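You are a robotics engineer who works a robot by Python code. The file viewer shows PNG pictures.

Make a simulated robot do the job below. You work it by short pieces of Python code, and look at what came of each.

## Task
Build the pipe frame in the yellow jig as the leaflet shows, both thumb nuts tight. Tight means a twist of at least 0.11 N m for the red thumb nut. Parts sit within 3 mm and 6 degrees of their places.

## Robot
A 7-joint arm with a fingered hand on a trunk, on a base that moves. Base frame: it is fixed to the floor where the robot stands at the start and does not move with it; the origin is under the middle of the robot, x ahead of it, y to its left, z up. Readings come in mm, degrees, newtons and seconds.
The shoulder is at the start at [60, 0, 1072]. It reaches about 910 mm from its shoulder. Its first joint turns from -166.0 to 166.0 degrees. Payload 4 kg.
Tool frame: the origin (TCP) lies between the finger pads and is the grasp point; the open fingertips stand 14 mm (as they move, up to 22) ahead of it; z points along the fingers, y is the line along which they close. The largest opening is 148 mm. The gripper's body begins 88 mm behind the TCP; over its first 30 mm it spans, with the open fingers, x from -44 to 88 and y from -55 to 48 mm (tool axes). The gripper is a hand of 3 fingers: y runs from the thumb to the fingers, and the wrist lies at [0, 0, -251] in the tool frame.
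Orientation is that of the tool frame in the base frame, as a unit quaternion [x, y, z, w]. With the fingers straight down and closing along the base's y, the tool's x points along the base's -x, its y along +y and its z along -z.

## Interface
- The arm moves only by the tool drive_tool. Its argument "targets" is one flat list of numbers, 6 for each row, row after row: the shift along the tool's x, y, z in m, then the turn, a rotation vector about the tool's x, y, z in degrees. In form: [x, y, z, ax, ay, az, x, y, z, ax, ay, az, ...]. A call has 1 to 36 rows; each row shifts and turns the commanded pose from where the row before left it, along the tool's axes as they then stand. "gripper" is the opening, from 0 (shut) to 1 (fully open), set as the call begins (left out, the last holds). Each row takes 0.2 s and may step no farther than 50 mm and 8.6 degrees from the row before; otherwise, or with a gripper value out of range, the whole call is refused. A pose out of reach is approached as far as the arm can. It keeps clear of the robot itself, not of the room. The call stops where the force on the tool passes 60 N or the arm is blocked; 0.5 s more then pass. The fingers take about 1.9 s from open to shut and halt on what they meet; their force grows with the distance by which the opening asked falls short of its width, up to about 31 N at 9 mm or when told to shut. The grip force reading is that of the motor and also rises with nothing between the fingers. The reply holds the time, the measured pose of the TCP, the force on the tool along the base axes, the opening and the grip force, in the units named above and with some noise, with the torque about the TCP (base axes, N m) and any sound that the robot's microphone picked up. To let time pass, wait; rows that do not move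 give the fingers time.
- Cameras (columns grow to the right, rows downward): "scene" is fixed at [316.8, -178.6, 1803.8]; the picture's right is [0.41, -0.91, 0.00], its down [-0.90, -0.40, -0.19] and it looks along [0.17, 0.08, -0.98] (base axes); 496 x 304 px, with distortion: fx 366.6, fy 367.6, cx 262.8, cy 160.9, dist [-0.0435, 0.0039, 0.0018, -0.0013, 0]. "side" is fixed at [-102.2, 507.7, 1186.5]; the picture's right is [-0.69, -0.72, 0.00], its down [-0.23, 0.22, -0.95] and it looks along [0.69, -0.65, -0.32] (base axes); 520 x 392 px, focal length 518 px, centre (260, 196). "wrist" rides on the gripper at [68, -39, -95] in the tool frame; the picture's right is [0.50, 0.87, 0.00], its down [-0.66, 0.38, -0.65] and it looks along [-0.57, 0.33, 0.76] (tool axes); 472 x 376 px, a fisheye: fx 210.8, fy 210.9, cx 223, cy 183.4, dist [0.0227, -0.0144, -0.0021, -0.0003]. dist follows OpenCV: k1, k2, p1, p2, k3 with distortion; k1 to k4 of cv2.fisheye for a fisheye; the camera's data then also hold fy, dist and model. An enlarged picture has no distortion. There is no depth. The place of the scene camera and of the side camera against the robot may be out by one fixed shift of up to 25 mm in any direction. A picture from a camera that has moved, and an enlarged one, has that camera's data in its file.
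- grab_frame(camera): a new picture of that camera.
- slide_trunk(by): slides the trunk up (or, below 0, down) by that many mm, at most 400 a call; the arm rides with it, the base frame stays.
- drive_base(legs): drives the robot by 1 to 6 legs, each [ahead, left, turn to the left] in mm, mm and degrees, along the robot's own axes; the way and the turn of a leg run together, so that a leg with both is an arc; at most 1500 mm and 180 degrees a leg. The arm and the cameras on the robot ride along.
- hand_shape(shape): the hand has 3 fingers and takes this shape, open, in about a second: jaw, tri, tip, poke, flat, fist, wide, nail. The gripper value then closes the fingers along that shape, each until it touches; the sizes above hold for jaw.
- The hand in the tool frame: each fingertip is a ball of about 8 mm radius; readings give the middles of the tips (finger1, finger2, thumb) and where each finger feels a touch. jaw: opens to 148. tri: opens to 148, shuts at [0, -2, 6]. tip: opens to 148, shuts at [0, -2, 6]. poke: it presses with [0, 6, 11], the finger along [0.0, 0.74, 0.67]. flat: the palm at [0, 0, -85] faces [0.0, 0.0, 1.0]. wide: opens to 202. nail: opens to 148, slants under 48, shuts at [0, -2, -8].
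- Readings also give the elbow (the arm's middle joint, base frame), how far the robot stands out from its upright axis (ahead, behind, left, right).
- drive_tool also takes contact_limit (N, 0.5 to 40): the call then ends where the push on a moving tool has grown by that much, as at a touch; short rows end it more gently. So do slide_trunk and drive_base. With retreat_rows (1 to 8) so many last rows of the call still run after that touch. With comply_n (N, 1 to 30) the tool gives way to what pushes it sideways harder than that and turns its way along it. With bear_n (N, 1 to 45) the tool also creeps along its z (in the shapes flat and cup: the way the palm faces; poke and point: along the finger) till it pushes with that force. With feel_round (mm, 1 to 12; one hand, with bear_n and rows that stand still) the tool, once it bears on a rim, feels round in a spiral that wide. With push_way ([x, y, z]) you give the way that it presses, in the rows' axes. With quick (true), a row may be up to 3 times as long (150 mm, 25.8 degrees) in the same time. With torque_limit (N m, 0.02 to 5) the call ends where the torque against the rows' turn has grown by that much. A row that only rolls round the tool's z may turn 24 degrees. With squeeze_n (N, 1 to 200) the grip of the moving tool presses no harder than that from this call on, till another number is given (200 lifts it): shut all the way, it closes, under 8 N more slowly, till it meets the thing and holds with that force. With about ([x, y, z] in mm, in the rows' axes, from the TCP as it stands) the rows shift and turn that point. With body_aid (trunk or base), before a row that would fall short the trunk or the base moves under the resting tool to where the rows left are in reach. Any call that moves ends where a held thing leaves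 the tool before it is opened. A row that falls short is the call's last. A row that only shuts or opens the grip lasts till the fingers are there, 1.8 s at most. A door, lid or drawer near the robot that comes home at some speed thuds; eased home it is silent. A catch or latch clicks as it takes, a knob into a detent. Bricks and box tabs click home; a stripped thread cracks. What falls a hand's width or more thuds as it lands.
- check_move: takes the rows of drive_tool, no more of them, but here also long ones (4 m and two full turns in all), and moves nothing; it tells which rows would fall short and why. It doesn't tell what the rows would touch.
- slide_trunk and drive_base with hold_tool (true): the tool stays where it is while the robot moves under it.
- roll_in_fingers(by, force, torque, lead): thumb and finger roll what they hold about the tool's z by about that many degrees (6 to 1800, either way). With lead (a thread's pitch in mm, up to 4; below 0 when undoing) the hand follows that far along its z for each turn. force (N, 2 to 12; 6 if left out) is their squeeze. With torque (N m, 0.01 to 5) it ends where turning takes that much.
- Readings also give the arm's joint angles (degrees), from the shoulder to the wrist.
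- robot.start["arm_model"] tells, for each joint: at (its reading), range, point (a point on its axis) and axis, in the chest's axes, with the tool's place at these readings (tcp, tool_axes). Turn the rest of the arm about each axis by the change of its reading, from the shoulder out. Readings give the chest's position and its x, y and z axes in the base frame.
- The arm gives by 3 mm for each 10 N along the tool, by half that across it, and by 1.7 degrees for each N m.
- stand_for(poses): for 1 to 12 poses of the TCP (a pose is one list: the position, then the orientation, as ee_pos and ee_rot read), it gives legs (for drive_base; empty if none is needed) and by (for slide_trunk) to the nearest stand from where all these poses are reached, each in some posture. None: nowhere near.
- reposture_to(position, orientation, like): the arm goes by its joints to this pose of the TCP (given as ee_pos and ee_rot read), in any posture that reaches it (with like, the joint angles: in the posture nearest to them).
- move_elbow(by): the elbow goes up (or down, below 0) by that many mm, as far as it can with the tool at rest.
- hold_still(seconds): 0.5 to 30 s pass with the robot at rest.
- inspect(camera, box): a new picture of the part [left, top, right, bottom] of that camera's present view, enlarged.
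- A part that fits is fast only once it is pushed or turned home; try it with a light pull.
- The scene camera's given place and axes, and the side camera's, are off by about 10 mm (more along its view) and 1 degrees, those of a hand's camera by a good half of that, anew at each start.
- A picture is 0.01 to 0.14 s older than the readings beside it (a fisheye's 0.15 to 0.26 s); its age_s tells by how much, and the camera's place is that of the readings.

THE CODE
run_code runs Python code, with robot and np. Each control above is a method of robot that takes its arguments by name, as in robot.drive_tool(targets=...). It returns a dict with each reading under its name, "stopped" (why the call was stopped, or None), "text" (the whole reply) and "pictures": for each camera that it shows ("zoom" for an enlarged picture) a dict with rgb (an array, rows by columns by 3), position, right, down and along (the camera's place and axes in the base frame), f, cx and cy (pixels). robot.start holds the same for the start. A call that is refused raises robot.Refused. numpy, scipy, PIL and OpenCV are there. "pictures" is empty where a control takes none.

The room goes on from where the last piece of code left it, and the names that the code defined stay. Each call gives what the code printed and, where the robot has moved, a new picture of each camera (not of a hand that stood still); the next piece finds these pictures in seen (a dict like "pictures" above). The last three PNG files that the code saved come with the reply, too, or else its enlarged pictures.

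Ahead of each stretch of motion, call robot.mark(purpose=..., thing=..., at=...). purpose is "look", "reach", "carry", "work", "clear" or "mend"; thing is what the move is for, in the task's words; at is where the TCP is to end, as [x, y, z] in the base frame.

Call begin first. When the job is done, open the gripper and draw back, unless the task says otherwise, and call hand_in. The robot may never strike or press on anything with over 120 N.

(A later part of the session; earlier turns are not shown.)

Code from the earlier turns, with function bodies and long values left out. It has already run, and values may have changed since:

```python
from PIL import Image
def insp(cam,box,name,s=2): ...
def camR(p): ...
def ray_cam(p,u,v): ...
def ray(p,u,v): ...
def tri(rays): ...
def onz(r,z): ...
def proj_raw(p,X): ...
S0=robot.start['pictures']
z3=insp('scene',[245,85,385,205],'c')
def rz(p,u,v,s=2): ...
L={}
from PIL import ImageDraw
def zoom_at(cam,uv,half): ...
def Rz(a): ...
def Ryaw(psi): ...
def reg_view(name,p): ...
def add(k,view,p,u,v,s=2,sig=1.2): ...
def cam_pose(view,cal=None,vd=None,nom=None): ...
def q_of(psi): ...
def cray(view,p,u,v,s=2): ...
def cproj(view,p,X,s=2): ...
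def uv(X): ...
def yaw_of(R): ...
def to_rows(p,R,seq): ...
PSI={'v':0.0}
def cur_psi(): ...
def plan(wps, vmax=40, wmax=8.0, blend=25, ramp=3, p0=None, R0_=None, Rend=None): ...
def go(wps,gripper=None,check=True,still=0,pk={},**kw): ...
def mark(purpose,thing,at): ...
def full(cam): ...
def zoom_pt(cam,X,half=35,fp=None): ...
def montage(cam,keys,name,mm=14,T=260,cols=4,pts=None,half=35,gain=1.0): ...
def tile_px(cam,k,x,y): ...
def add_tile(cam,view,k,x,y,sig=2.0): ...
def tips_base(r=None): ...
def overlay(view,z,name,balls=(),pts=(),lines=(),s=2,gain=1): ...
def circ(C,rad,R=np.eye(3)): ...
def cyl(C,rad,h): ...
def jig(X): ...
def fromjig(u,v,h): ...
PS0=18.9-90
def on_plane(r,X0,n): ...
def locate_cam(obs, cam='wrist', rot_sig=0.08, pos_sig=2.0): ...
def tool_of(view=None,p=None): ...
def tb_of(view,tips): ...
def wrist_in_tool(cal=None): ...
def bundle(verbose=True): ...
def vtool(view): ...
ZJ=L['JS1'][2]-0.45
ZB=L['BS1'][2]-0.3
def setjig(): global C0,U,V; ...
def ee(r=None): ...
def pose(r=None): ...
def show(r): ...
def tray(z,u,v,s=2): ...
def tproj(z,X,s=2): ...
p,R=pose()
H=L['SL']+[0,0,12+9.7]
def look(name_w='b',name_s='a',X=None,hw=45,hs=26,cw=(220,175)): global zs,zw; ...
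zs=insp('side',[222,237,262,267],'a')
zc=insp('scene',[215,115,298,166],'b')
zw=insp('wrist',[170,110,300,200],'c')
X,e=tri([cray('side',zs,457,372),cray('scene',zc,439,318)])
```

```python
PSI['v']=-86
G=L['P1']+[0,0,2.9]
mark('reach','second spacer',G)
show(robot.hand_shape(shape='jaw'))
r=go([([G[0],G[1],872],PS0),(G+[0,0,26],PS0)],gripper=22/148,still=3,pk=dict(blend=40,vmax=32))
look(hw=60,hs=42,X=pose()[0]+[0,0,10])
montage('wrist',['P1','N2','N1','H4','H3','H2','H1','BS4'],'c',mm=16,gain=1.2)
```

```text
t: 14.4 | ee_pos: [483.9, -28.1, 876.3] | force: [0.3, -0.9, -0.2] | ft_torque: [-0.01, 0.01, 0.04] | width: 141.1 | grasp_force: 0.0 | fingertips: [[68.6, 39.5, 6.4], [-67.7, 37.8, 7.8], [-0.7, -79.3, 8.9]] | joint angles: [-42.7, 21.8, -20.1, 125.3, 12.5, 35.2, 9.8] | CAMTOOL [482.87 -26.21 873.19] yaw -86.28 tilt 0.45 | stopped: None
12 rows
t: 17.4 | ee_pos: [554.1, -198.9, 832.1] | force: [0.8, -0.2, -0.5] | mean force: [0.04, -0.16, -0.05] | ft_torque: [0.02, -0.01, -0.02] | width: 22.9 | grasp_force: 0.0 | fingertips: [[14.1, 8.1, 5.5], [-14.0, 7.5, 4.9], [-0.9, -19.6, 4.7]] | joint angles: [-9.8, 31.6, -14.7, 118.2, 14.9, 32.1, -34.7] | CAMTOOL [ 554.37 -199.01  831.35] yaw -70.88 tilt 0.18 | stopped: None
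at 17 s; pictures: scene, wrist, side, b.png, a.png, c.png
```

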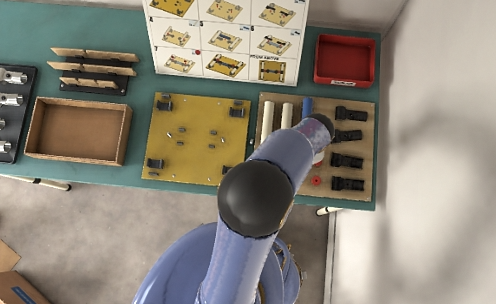

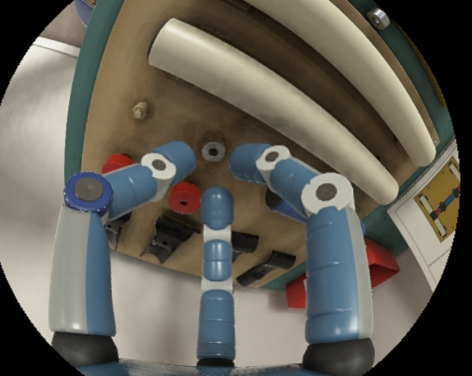

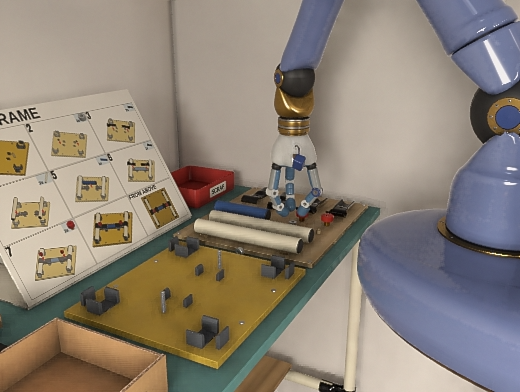

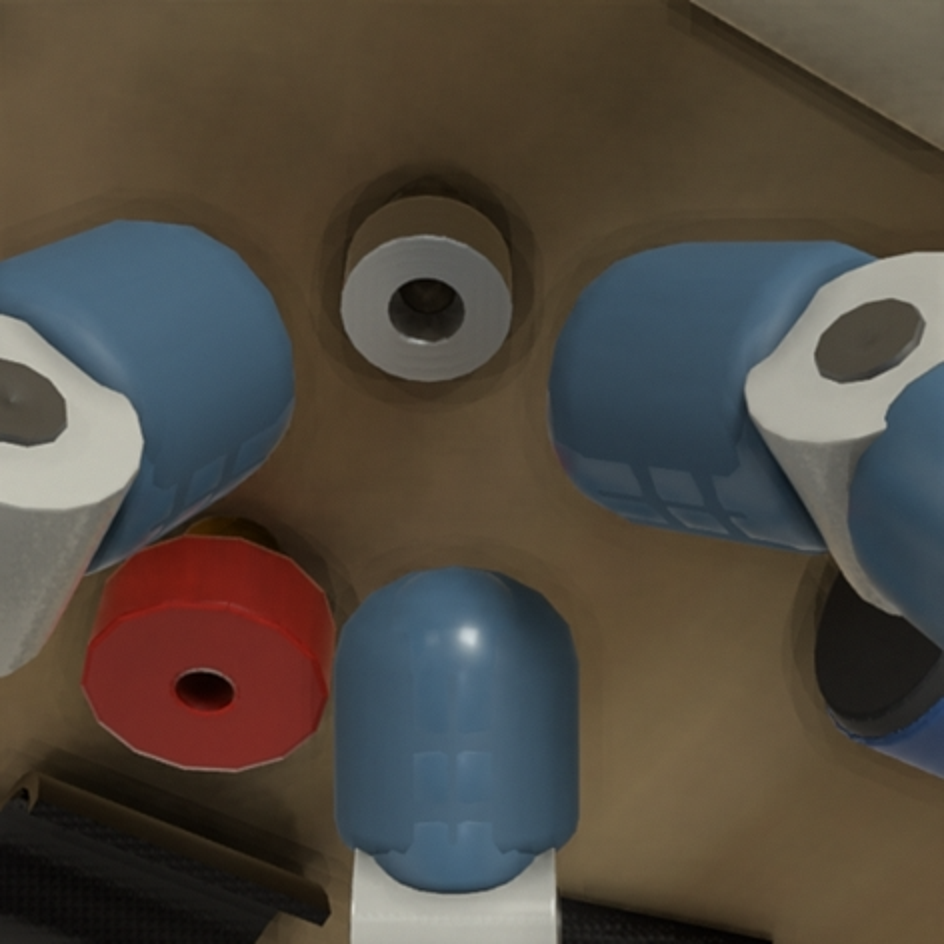

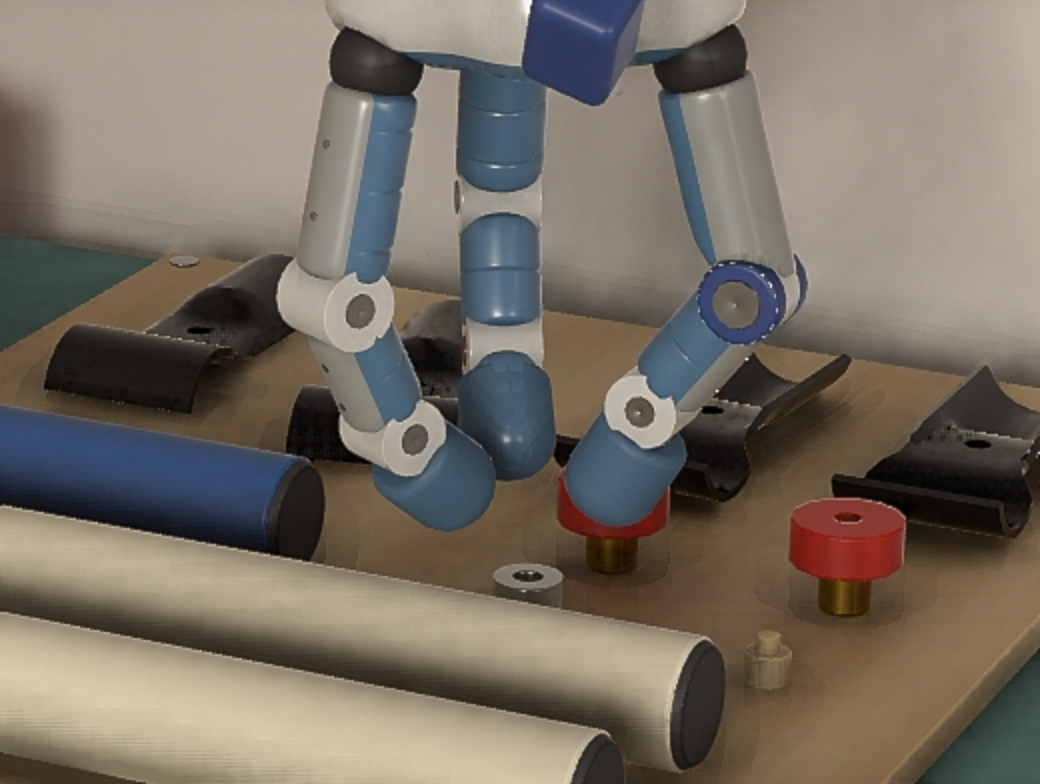

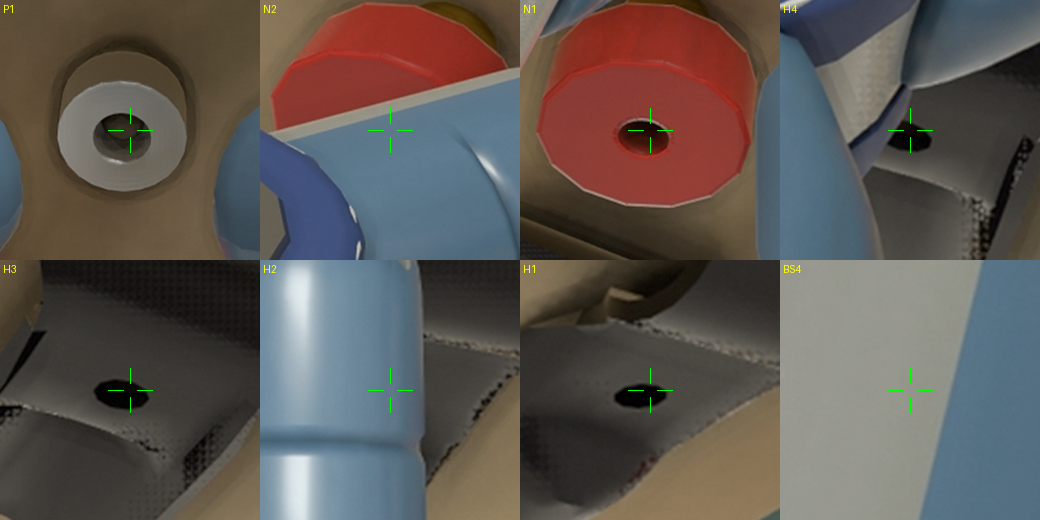

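```python
obs=[('P1',122,136),('N1',643,137),('H3',122,394),('H1',640,396)]
for k,x,y in obs: add_tile('wrist','w4',k,x,y,1.5)
bundle()
pv,Rv=vtool('w4'); d=pv-pose()[0]; print(pv,d)
G=L['P1']+[0,0,2.5]
r=go([(G-d+[0,0,14],PS0),(G-d,PS0)],gripper=26/148,still=2,pk=dict(vmax=6,ramp=2,blend=5),contact_limit=4)
look()
tp=lambda z,pts,lines,name: None
def toverlay(z,name,pts=(),lines=(),s=2,gain=1):
    im=z['rgb'] if gain==1 else (255*(z['rgb']/255.)**(1/gain)).astype(np.uint8)
    I=Image.fromarray(im).resize((im.shape[1]*s,im.shape[0]*s),Image.BICUBIC);d=ImageDraw.Draw(I)
    for X in pts:
        c=tproj(z,X,s);d.line([c[0]-6,c[1],c[0]+6,c[1]],fill=(0,255,0));d.line([c[0],c[1]-6,c[0],c[1]+6],fill=(0,255,0))
    for ln in lines: d.line([tuple(tproj(z,X,s)) for X in ln],fill=(0,255,0))
    I.save(name+'.png')
toverlay(zw,'b',pts=[[0,0,2.5]],lines=[circ([0,0,2.5],7.5)])
```

```text
scene [ 4.45 -1.05 -1.53 -0.28 -0.39  0.43] +- [5.35 4.85 2.54 0.32 0.26 0.15]
side [ 9.56  4.11 -5.78  0.16 -0.23 -0.14] +- [2.55 2.22 1.7  0.07 0.14 0.09]
wrist [ 4.02 -3.66  9.47  0.43  0.3  -0.3 ] +- [0.38 0.39 1.04 0.09 0.11 0.13]
w0 [-0.   -0.13 -0.05 -0.01  0.04 -0.05]
w1 [ 0.19 -0.11 -0.02  0.    0.05  0.06]
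w2 [-0.03 -0.47  0.21  0.01 -0.01 -0.08]
w3 [ 0.24  0.45  0.    0.03 -0.05  0.03]
w4 [-0.02  0.63 -0.2  -0.02 -0.04  0.03]
N1 [ 567.36 -243.83  807.97] +- [0.63 0.71 0.72]
N2 [ 515.33 -261.42  807.97] +- [0.6  0.66 0.72]
P1 [ 552.17 -199.47  801.03] +- [0.63 0.7  0.73]
P2 [ 500.21 -217.17  801.02] +- [0.59 0.62 0.72]
SL [463.79 164.48 822.07] +- [1.22 1.15 0.86]
SR [512.97  21.18 822.03] +- [0.99 0.86 0.87]
rms 0.45100895198458946 [('H4', 'scene', 1.2), ('H2', 'scene', 1.2), ('SR', 'side', 0.9), ('P1', 'scene', 0.9), ('BS3', 'w0', 0.8)]
[ 554.39 -198.3   831.13] [ 0.02  0.71 -0.22]
8 rows
t: 19.5 | ee_pos: [552.0, -201.7, 804.7] | force: [0.5, -0.4, -0.2] | mean force: [0.51, -0.7, 0.81] | ft_torque: [0.02, -0.01, -0.01] | width: 26.3 | grasp_force: 0.1 | fingertips: [[16.5, 9.9, 6.2], [-17.8, 10.0, 6.4], [-0.3, -21.3, 5.3]] | touch: [[39.3, 19.4, -5.6], -, -] | joint angles: [-7.6, 35.2, -12.7, 118.9, 16.3, 27.8, -36.6] | CAMTOOL [ 550.63 -201.36  803.26] yaw -70.93 tilt 0.18 | stopped: None
at 20 s; pictures: scene, wrist, side, a.png, b.png
```

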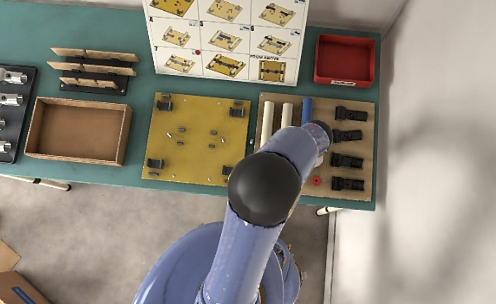

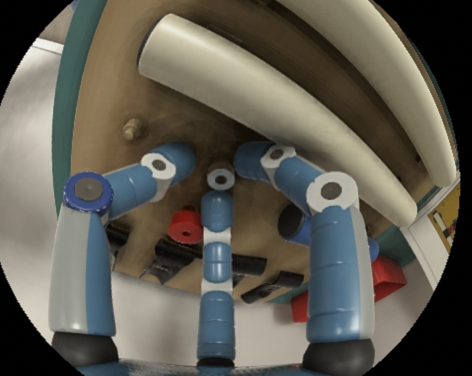

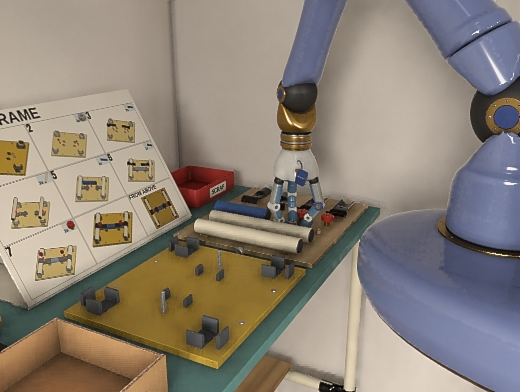

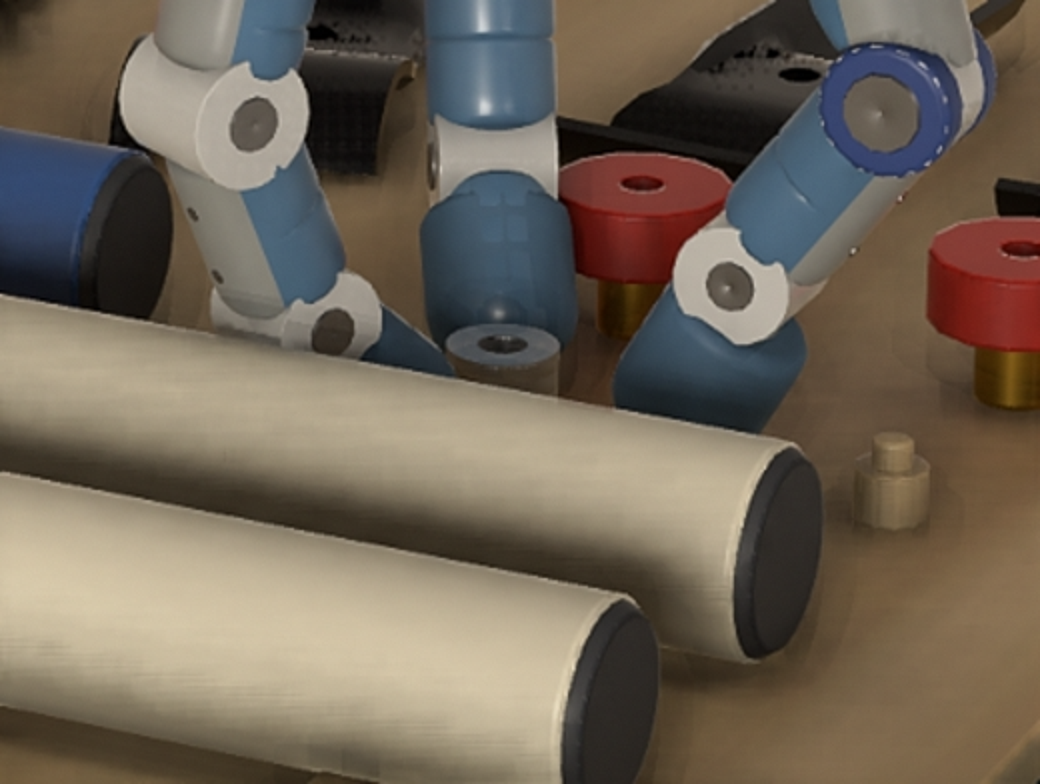

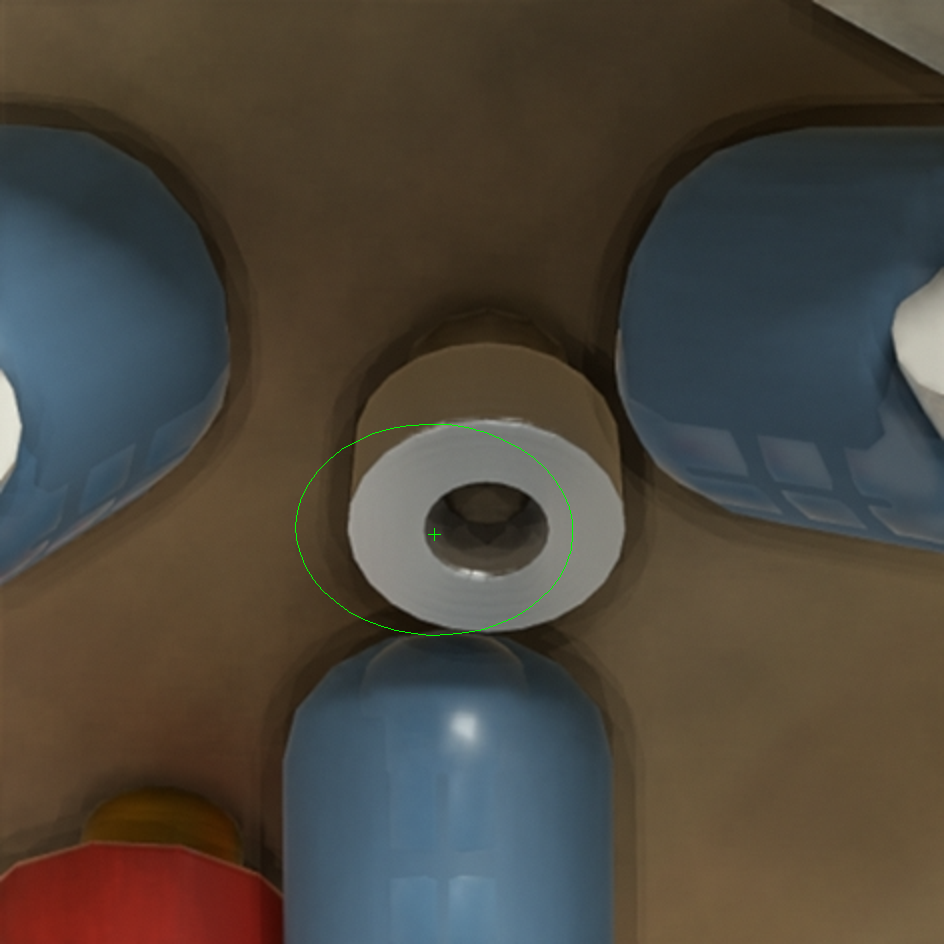

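```python
e=onz(tray(zw,487,532),2.5); print(e)
def nudge(dt,n=2,still=2,rot=(0,0,0),**kw):
    row=list(np.array(dt,float)/1000/n)+list(np.array(rot,float)/n)
    return show(robot.drive_tool(targets=[float(x) for x in row*n+[0]*6*still],**kw))
r=nudge([e[0],e[1],0],gripper=22/148)
look()
toverlay(zw,'b',pts=[[0,0,2.5]],lines=[circ([0,0,2.5],7.5)])
```

```text
[1.54 2.39 2.5 ]
t: 20.8 | ee_pos: [553.2, -198.0, 805.7] | force: [0.3, 0.2, -0.1] | mean force: [0.07, 0.09, -0.24] | ft_torque: [0.0, -0.01, 0.01] | width: 21.7 | grasp_force: 2.6 | fingertips: [[12.0, 7.2, 3.5], [-10.3, 7.0, 2.6], [0.2, -14.4, 3.6]] | touch: [[5.7, 4.3, 4.0], [-4.9, 4.4, 4.2], [-0.1, -10.0, 4.1]] | joint angles: [-8.1, 35.4, -12.9, 118.5, 16.2, 28.0, -36.0] | CAMTOOL [ 552.95 -199.01  803.18] yaw -70.93 tilt 0.24 | stopped: None
at 21 s; pictures: scene, wrist, side, a.png, b.png
```

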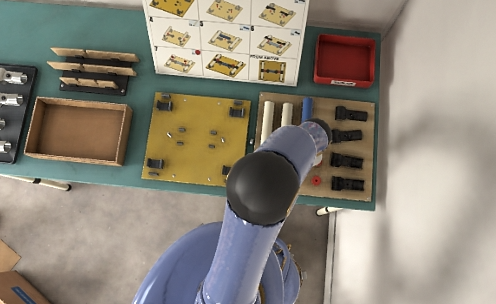

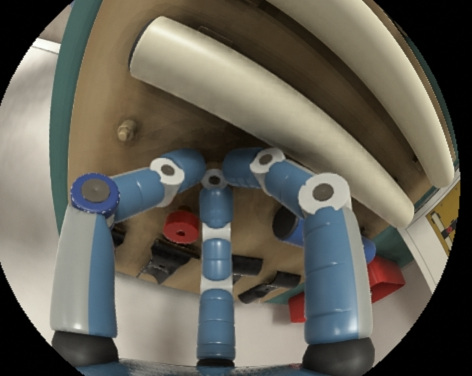

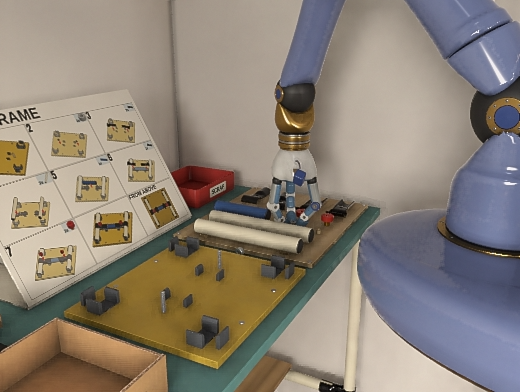

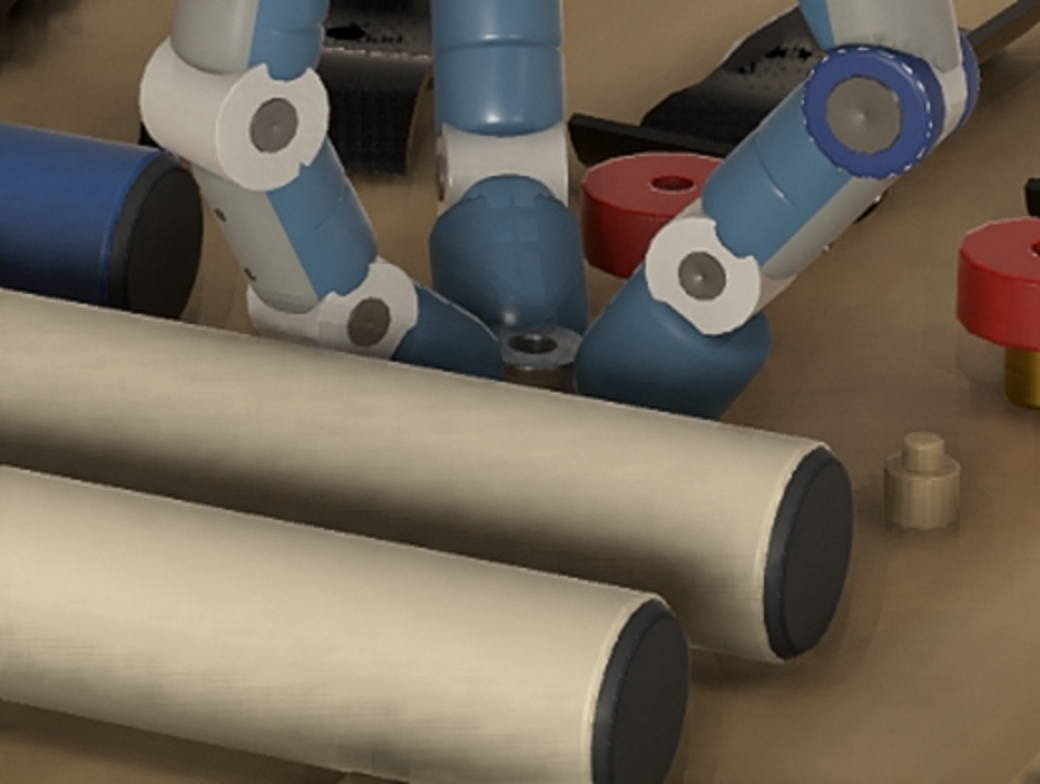

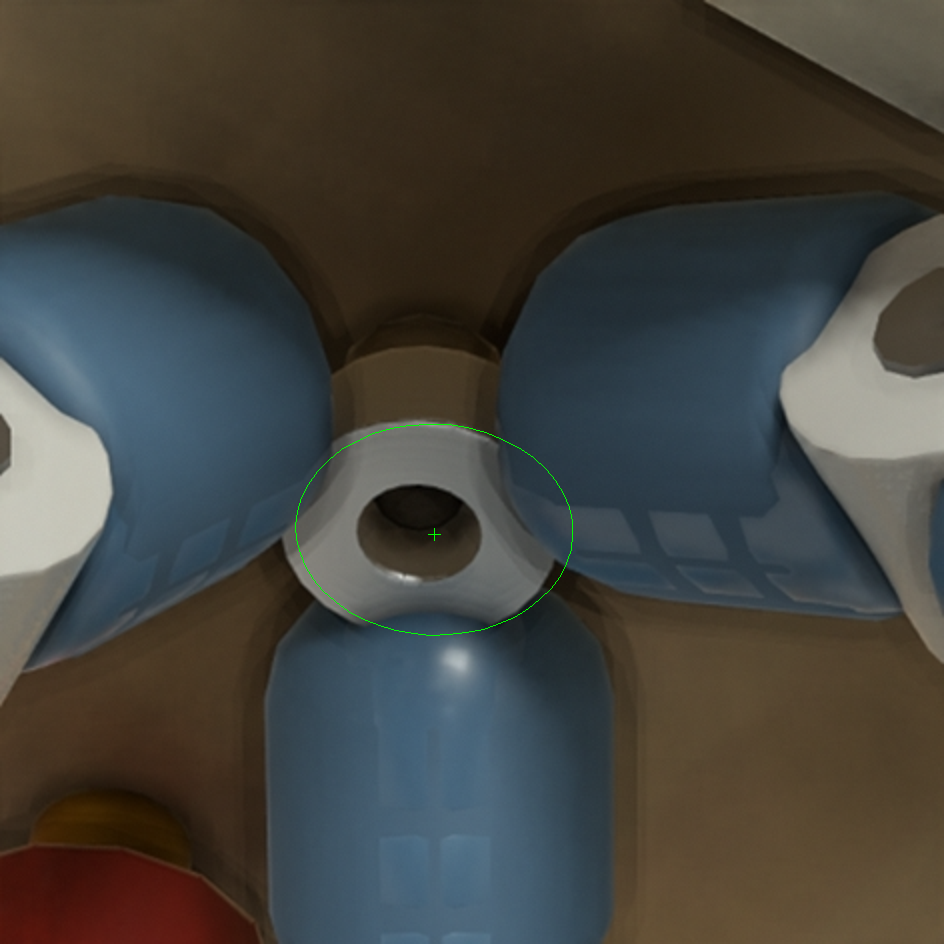

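```python
r=show(robot.hold_still(seconds=1.5))
look()
toverlay(zw,'b',pts=[[0,0,2.5]],lines=[circ([0,0,2.5],7.5)])
```

```text
t: 22.3 | ee_pos: [553.2, -198.5, 806.0] | force: [0.1, -1.5, 0.6] | mean force: [0.21, -0.63, 0.4] | ft_torque: [0.04, 0.01, -0.02] | width: 22.4 | grasp_force: 0.1 | fingertips: [[16.5, 10.0, 5.1], [-16.7, 9.0, 6.1], [0.5, -19.0, 5.3]] | touch: [[37.3, 17.9, -4.1], -, -] | joint angles: [-8.0, 35.3, -12.8, 118.5, 16.3, 28.0, -36.1] | CAMTOOL [ 552.96 -199.43  803.54] yaw -70.95 tilt 0.26 | stopped: None
at 22 s; pictures: scene, wrist, side, a.png, b.png
```

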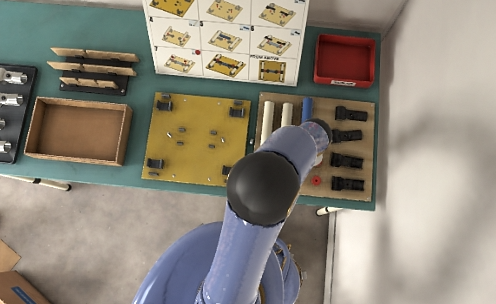

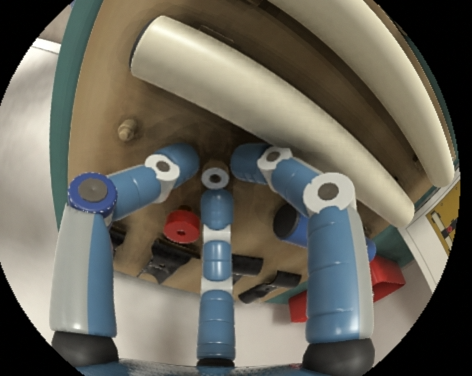

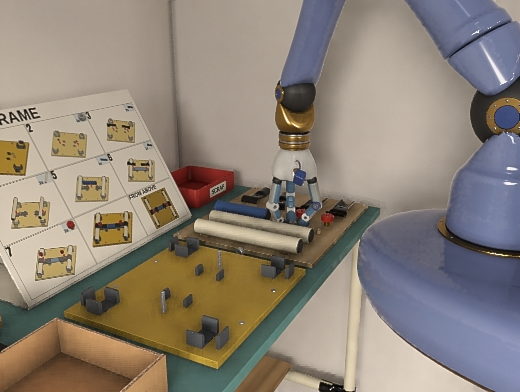

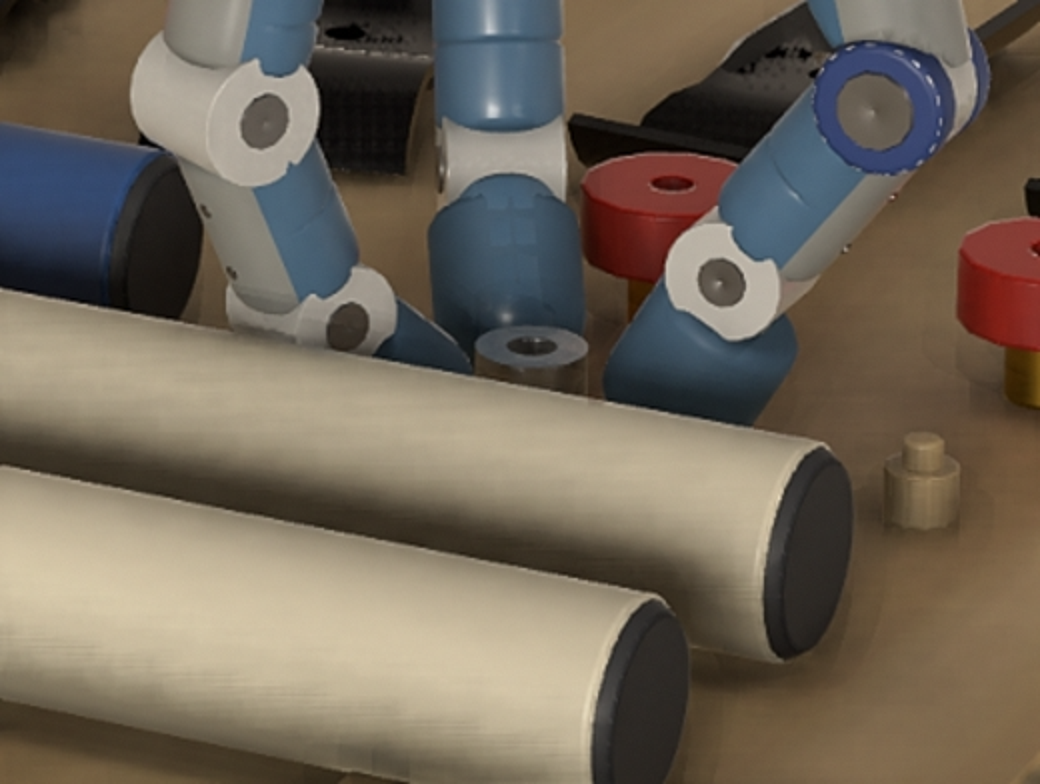

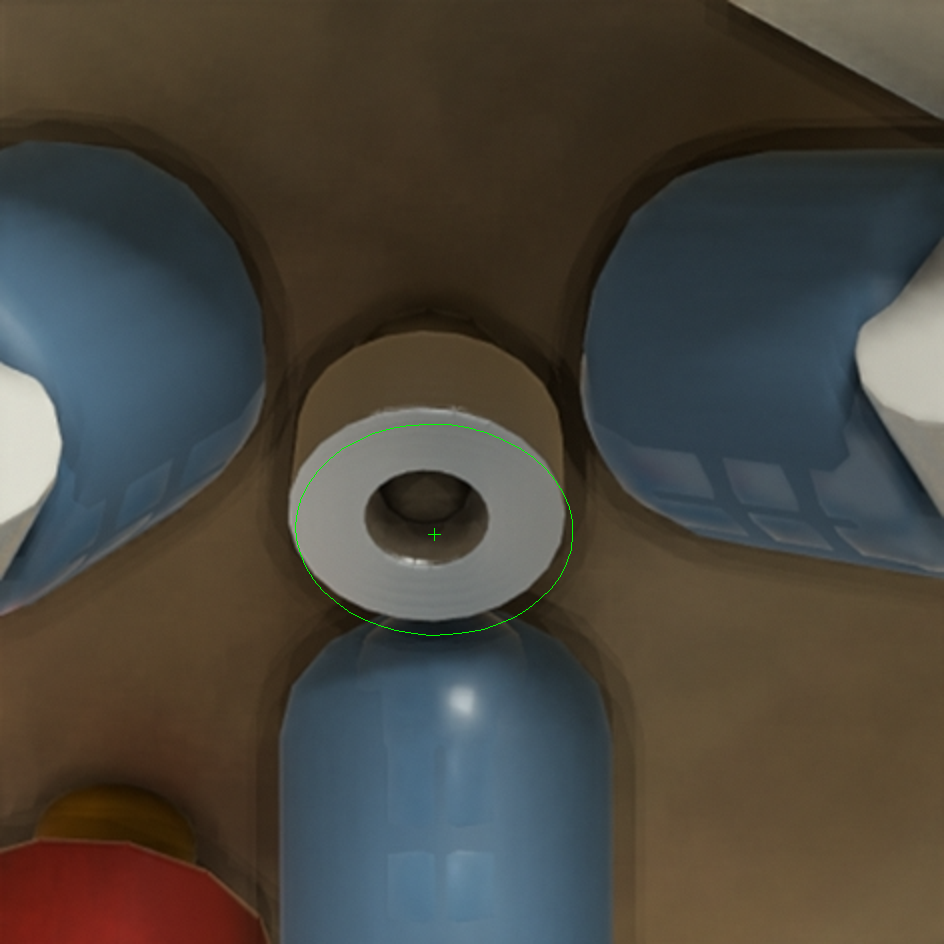

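```python
r=nudge([-0.2,-0.3,2.0],n=1,still=1)
r=show(robot.drive_tool(targets=[0]*6*2,gripper=0,squeeze_n=4))
look()
toverlay(zw,'b',pts=[[0,0,1]],lines=[circ([0,0,1],7.5)])
```

```text
t: 22.9 | ee_pos: [554.4, -199.8, 804.2] | force: [0.0, -2.2, 0.1] | ft_torque: [0.04, 0.0, -0.02] | width: 22.4 | grasp_force: 0.0 | fingertips: [[15.7, 10.3, 6.2], [-16.7, 9.0, 6.1], [0.5, -19.0, 5.3]] | touch: [[37.5, 17.7, -4.1], -, -] | joint angles: [-7.9, 35.3, -12.8, 118.4, 16.3, 28.1, -36.2] | stopped in row 1: the held thing left the tool; the commanded pose is now the measured one | CAMTOOL [ 552.25 -199.89  803.72] yaw -70.93 tilt 0.28 | stopped: stopped in row 1: the held thing left the tool; the commanded pose is now the measured one
t: 24.1 | ee_pos: [554.2, -199.3, 803.8] | force: [-0.4, -0.7, -0.1] | mean force: [-0.06, -0.52, 0.27] | ft_torque: [0.0, 0.05, 0.02] | width: 11.1 | grasp_force: 3.8 | fingertips: [[11.9, 7.2, 6.0], [-10.1, 6.2, 5.8], [0.4, -14.1, 6.1]] | touch: [[5.4, 4.1, 5.7], [-5.1, 4.4, 6.4], [1.0, -8.8, 6.5]] | joint angles: [-8.1, 35.4, -12.8, 118.5, 16.2, 28.0, -36.0] | CAMTOOL [ 552.04 -199.5   803.27] yaw -70.88 tilt 0.25 | stopped: None
at 24 s; pictures: scene, wrist, side, a.png, b.png
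```

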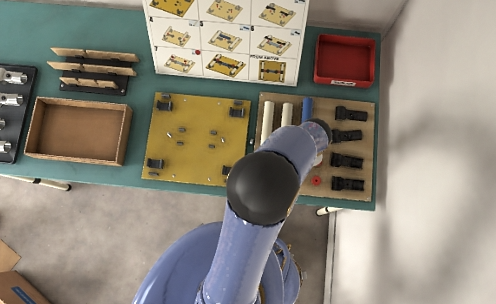

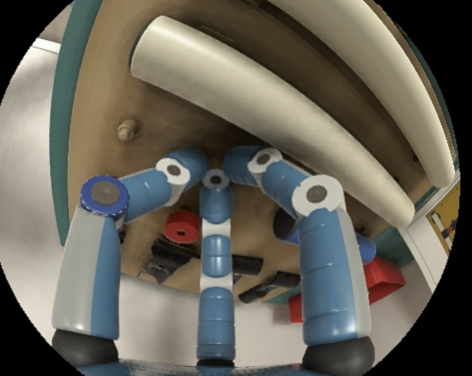

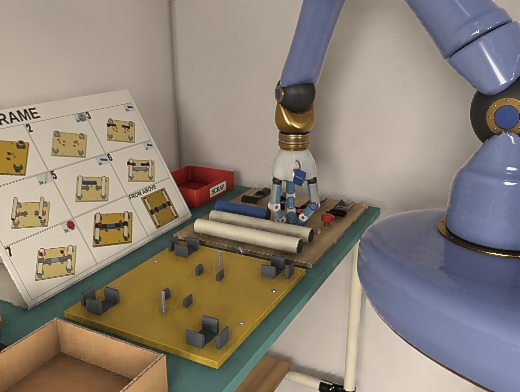

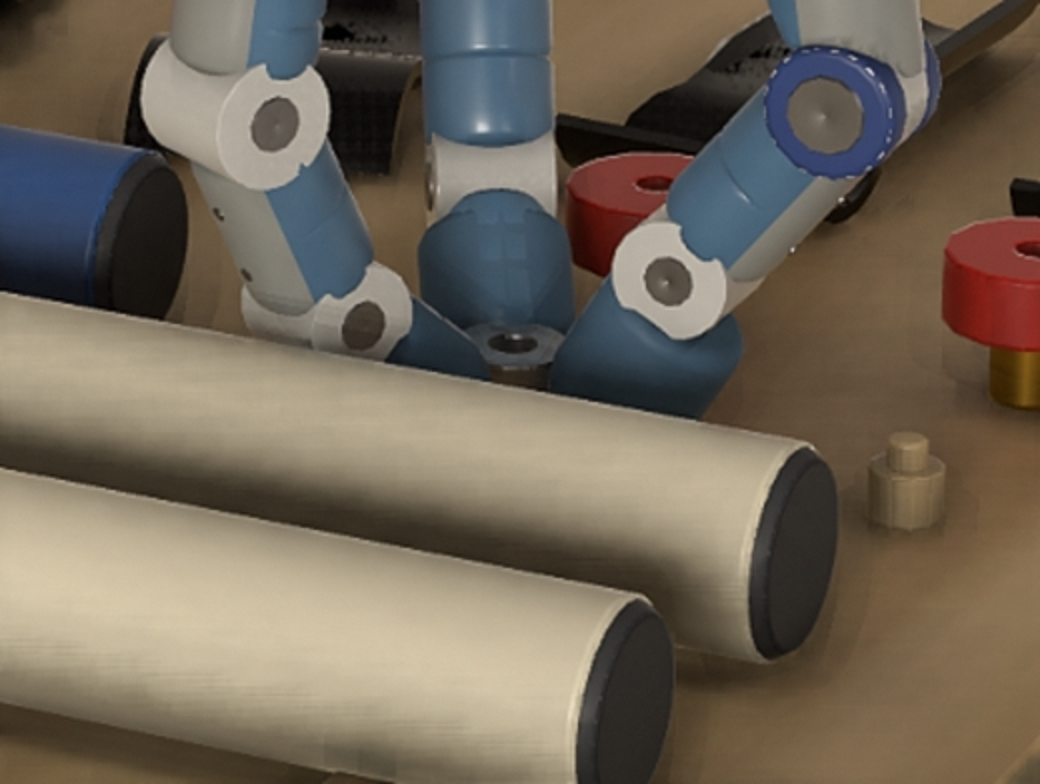

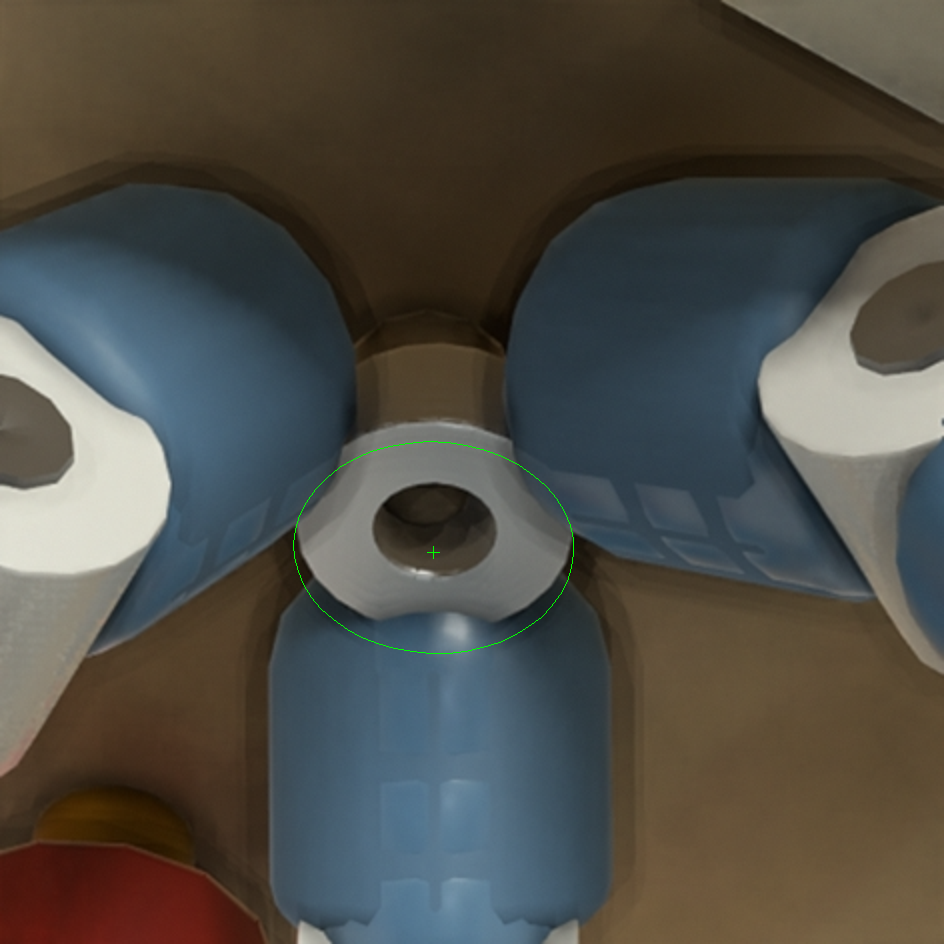

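```python
mark('carry','second spacer',L['SL']+[0,0,-15])
zw_a=zw
r=nudge([0,0,-3],n=1,still=2)
look(); zw_b=zw
r=show(robot.hold_still(seconds=4))
look(); zw_c=zw
def strip(zs_,name,box=(140,150,300,340),s=2):
    ims=[Image.fromarray(z['rgb']).crop(box).resize(((box[2]-box[0])*s,(box[3]-box[1])*s),Image.BICUBIC) for z in zs_]
    Mo=Image.new('RGB',(sum(i.width for i in ims),ims[0].height));x=0
    for i in ims: Mo.paste(i,(x,0));x+=i.width
    Mo.save(name+'.png')
strip([zw_a,zw_b,zw_c],'c')
```

```text
t: 24.8 | ee_pos: [553.1, -199.6, 809.3] | force: [-1.5, -0.6, -0.1] | mean force: [-0.19, 0.3, 0.02] | ft_torque: [-0.03, -0.01, 0.0] | width: 11.1 | grasp_force: 4.5 | fingertips: [[11.9, 7.2, 6.0], [-10.1, 6.2, 5.8], [0.4, -14.1, 6.1]] | touch: [[6.1, 4.0, 5.9], [-4.5, 3.6, 5.6], [0.8, -7.9, 6.3]] | joint angles: [-8.2, 34.9, -13.0, 118.5, 16.0, 28.5, -35.9] | CAMTOOL [ 552.09 -199.91  806.1 ] yaw -70.90 tilt 0.26 | stopped: None
t: 28.8 | ee_pos: [553.0, -199.7, 809.3] | force: [-1.4, -1.3, -1.5] | mean force: [-0.49, -0.42, -0.07] | ft_torque: [-0.02, 0.01, -0.01] | width: 11.9 | grasp_force: 2.7 | fingertips: [[11.5, 6.0, 5.3], [-11.1, 7.2, 6.3], [0.9, -13.0, 6.5]] | touch: [[6.8, 4.4, 5.0], [-5.0, 4.8, 5.4], [1.3, -7.0, 5.5]] | joint angles: [-8.2, 34.9, -13.0, 118.5, 16.0, 28.5, -35.9] | CAMTOOL [ 551.96 -200.01  805.98] yaw -70.89 tilt 0.28 | stopped: None
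at 29 s; pictures: scene, wrist, side, b.png, a.png, c.png
```

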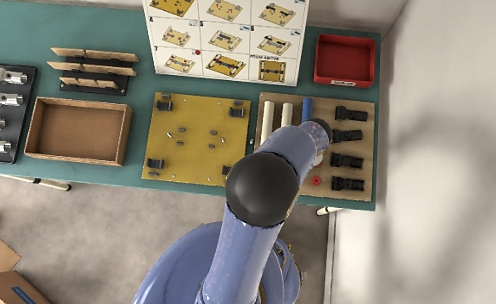

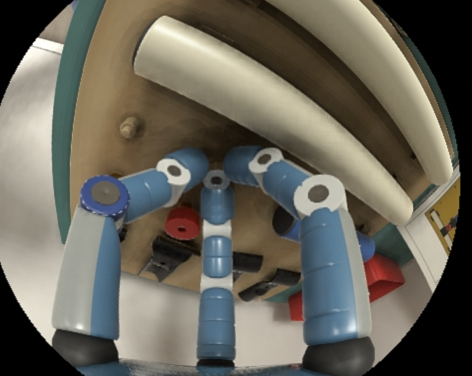

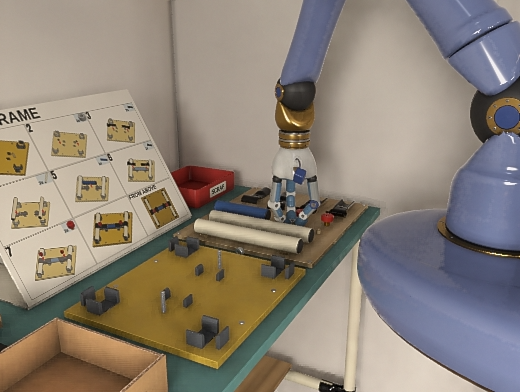

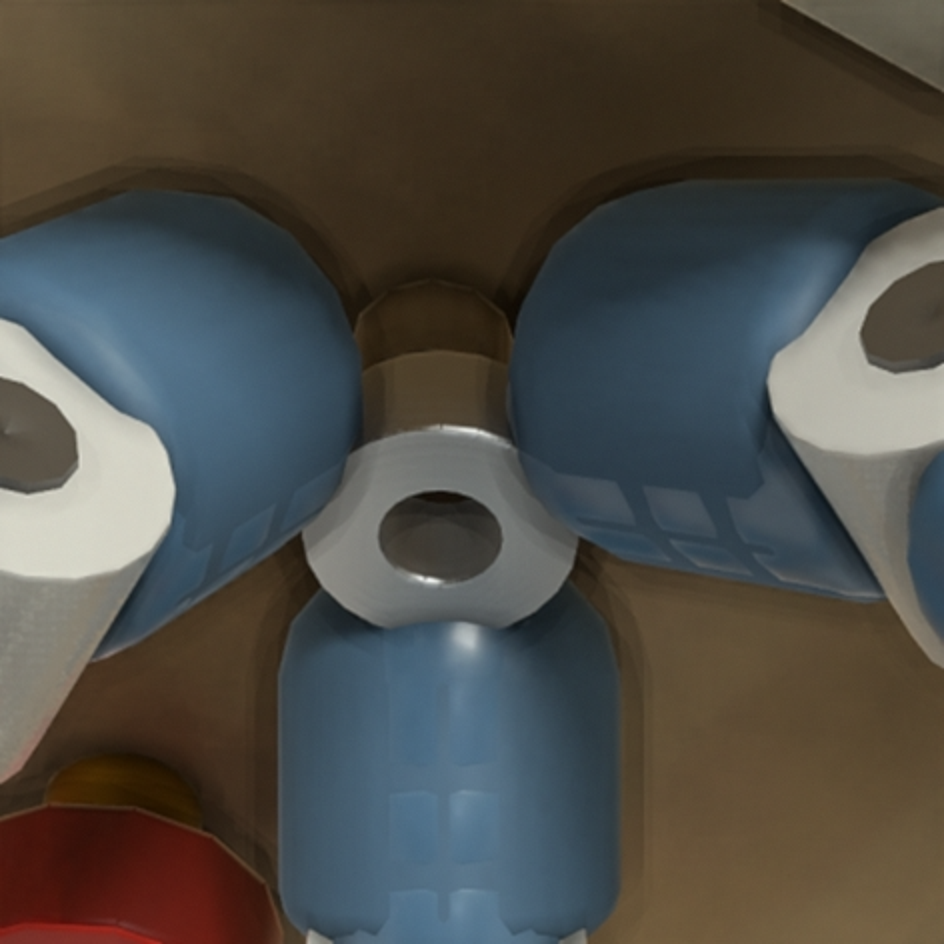

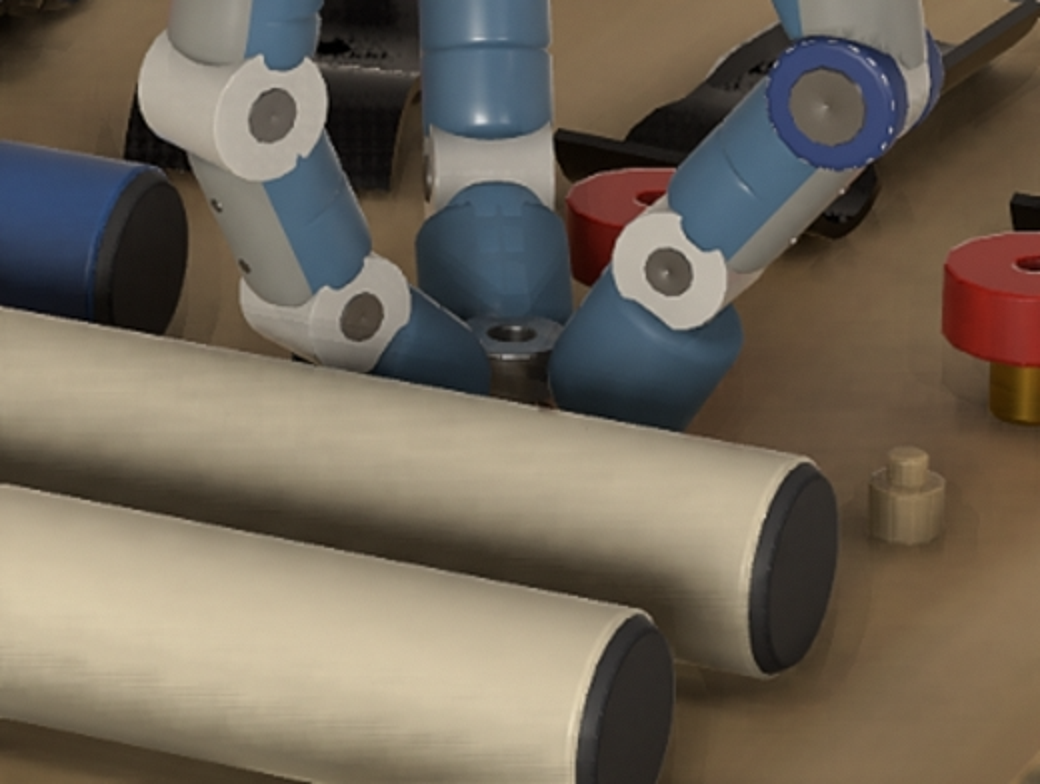

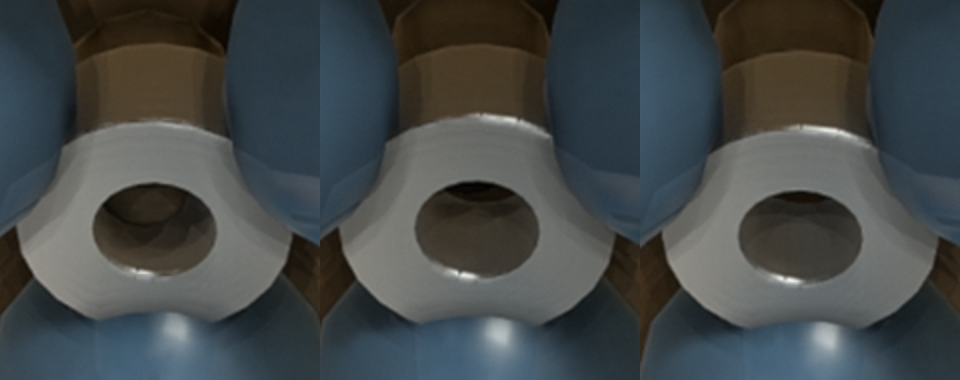

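```python
p,R=pose()
H=L['SL']+[0,0,12+9.4]
r=go([([p[0],p[1],852],PS0),([H[0],H[1],852],PS0-30),(H,PS0-30)],still=2,pk=dict(blend=22,vmax=26,ramp=4))
look()
```

```text
22 rows
t: 33.3 | ee_pos: [464.1, 165.7, 846.6] | force: [-0.1, -0.2, 0.4] | mean force: [0.21, 0.01, -0.36] | ft_torque: [0.0, 0.01, -0.01] | width: 11.9 | grasp_force: 3.2 | fingertips: [[11.5, 6.0, 5.3], [-11.1, 7.2, 6.3], [0.9, -13.0, 6.5]] | touch: [[7.0, 5.4, 4.5], [-6.5, 5.1, 6.1], [1.4, -6.0, 5.7]] | joint angles: [-63.6, 37.8, -20.3, 104.0, 19.3, 41.2, 43.6] | CAMTOOL [462.76 164.79 844.06] yaw -101.05 tilt 0.42 | stopped: None
at 33 s; pictures: scene, wrist, side, b.png, a.png
```

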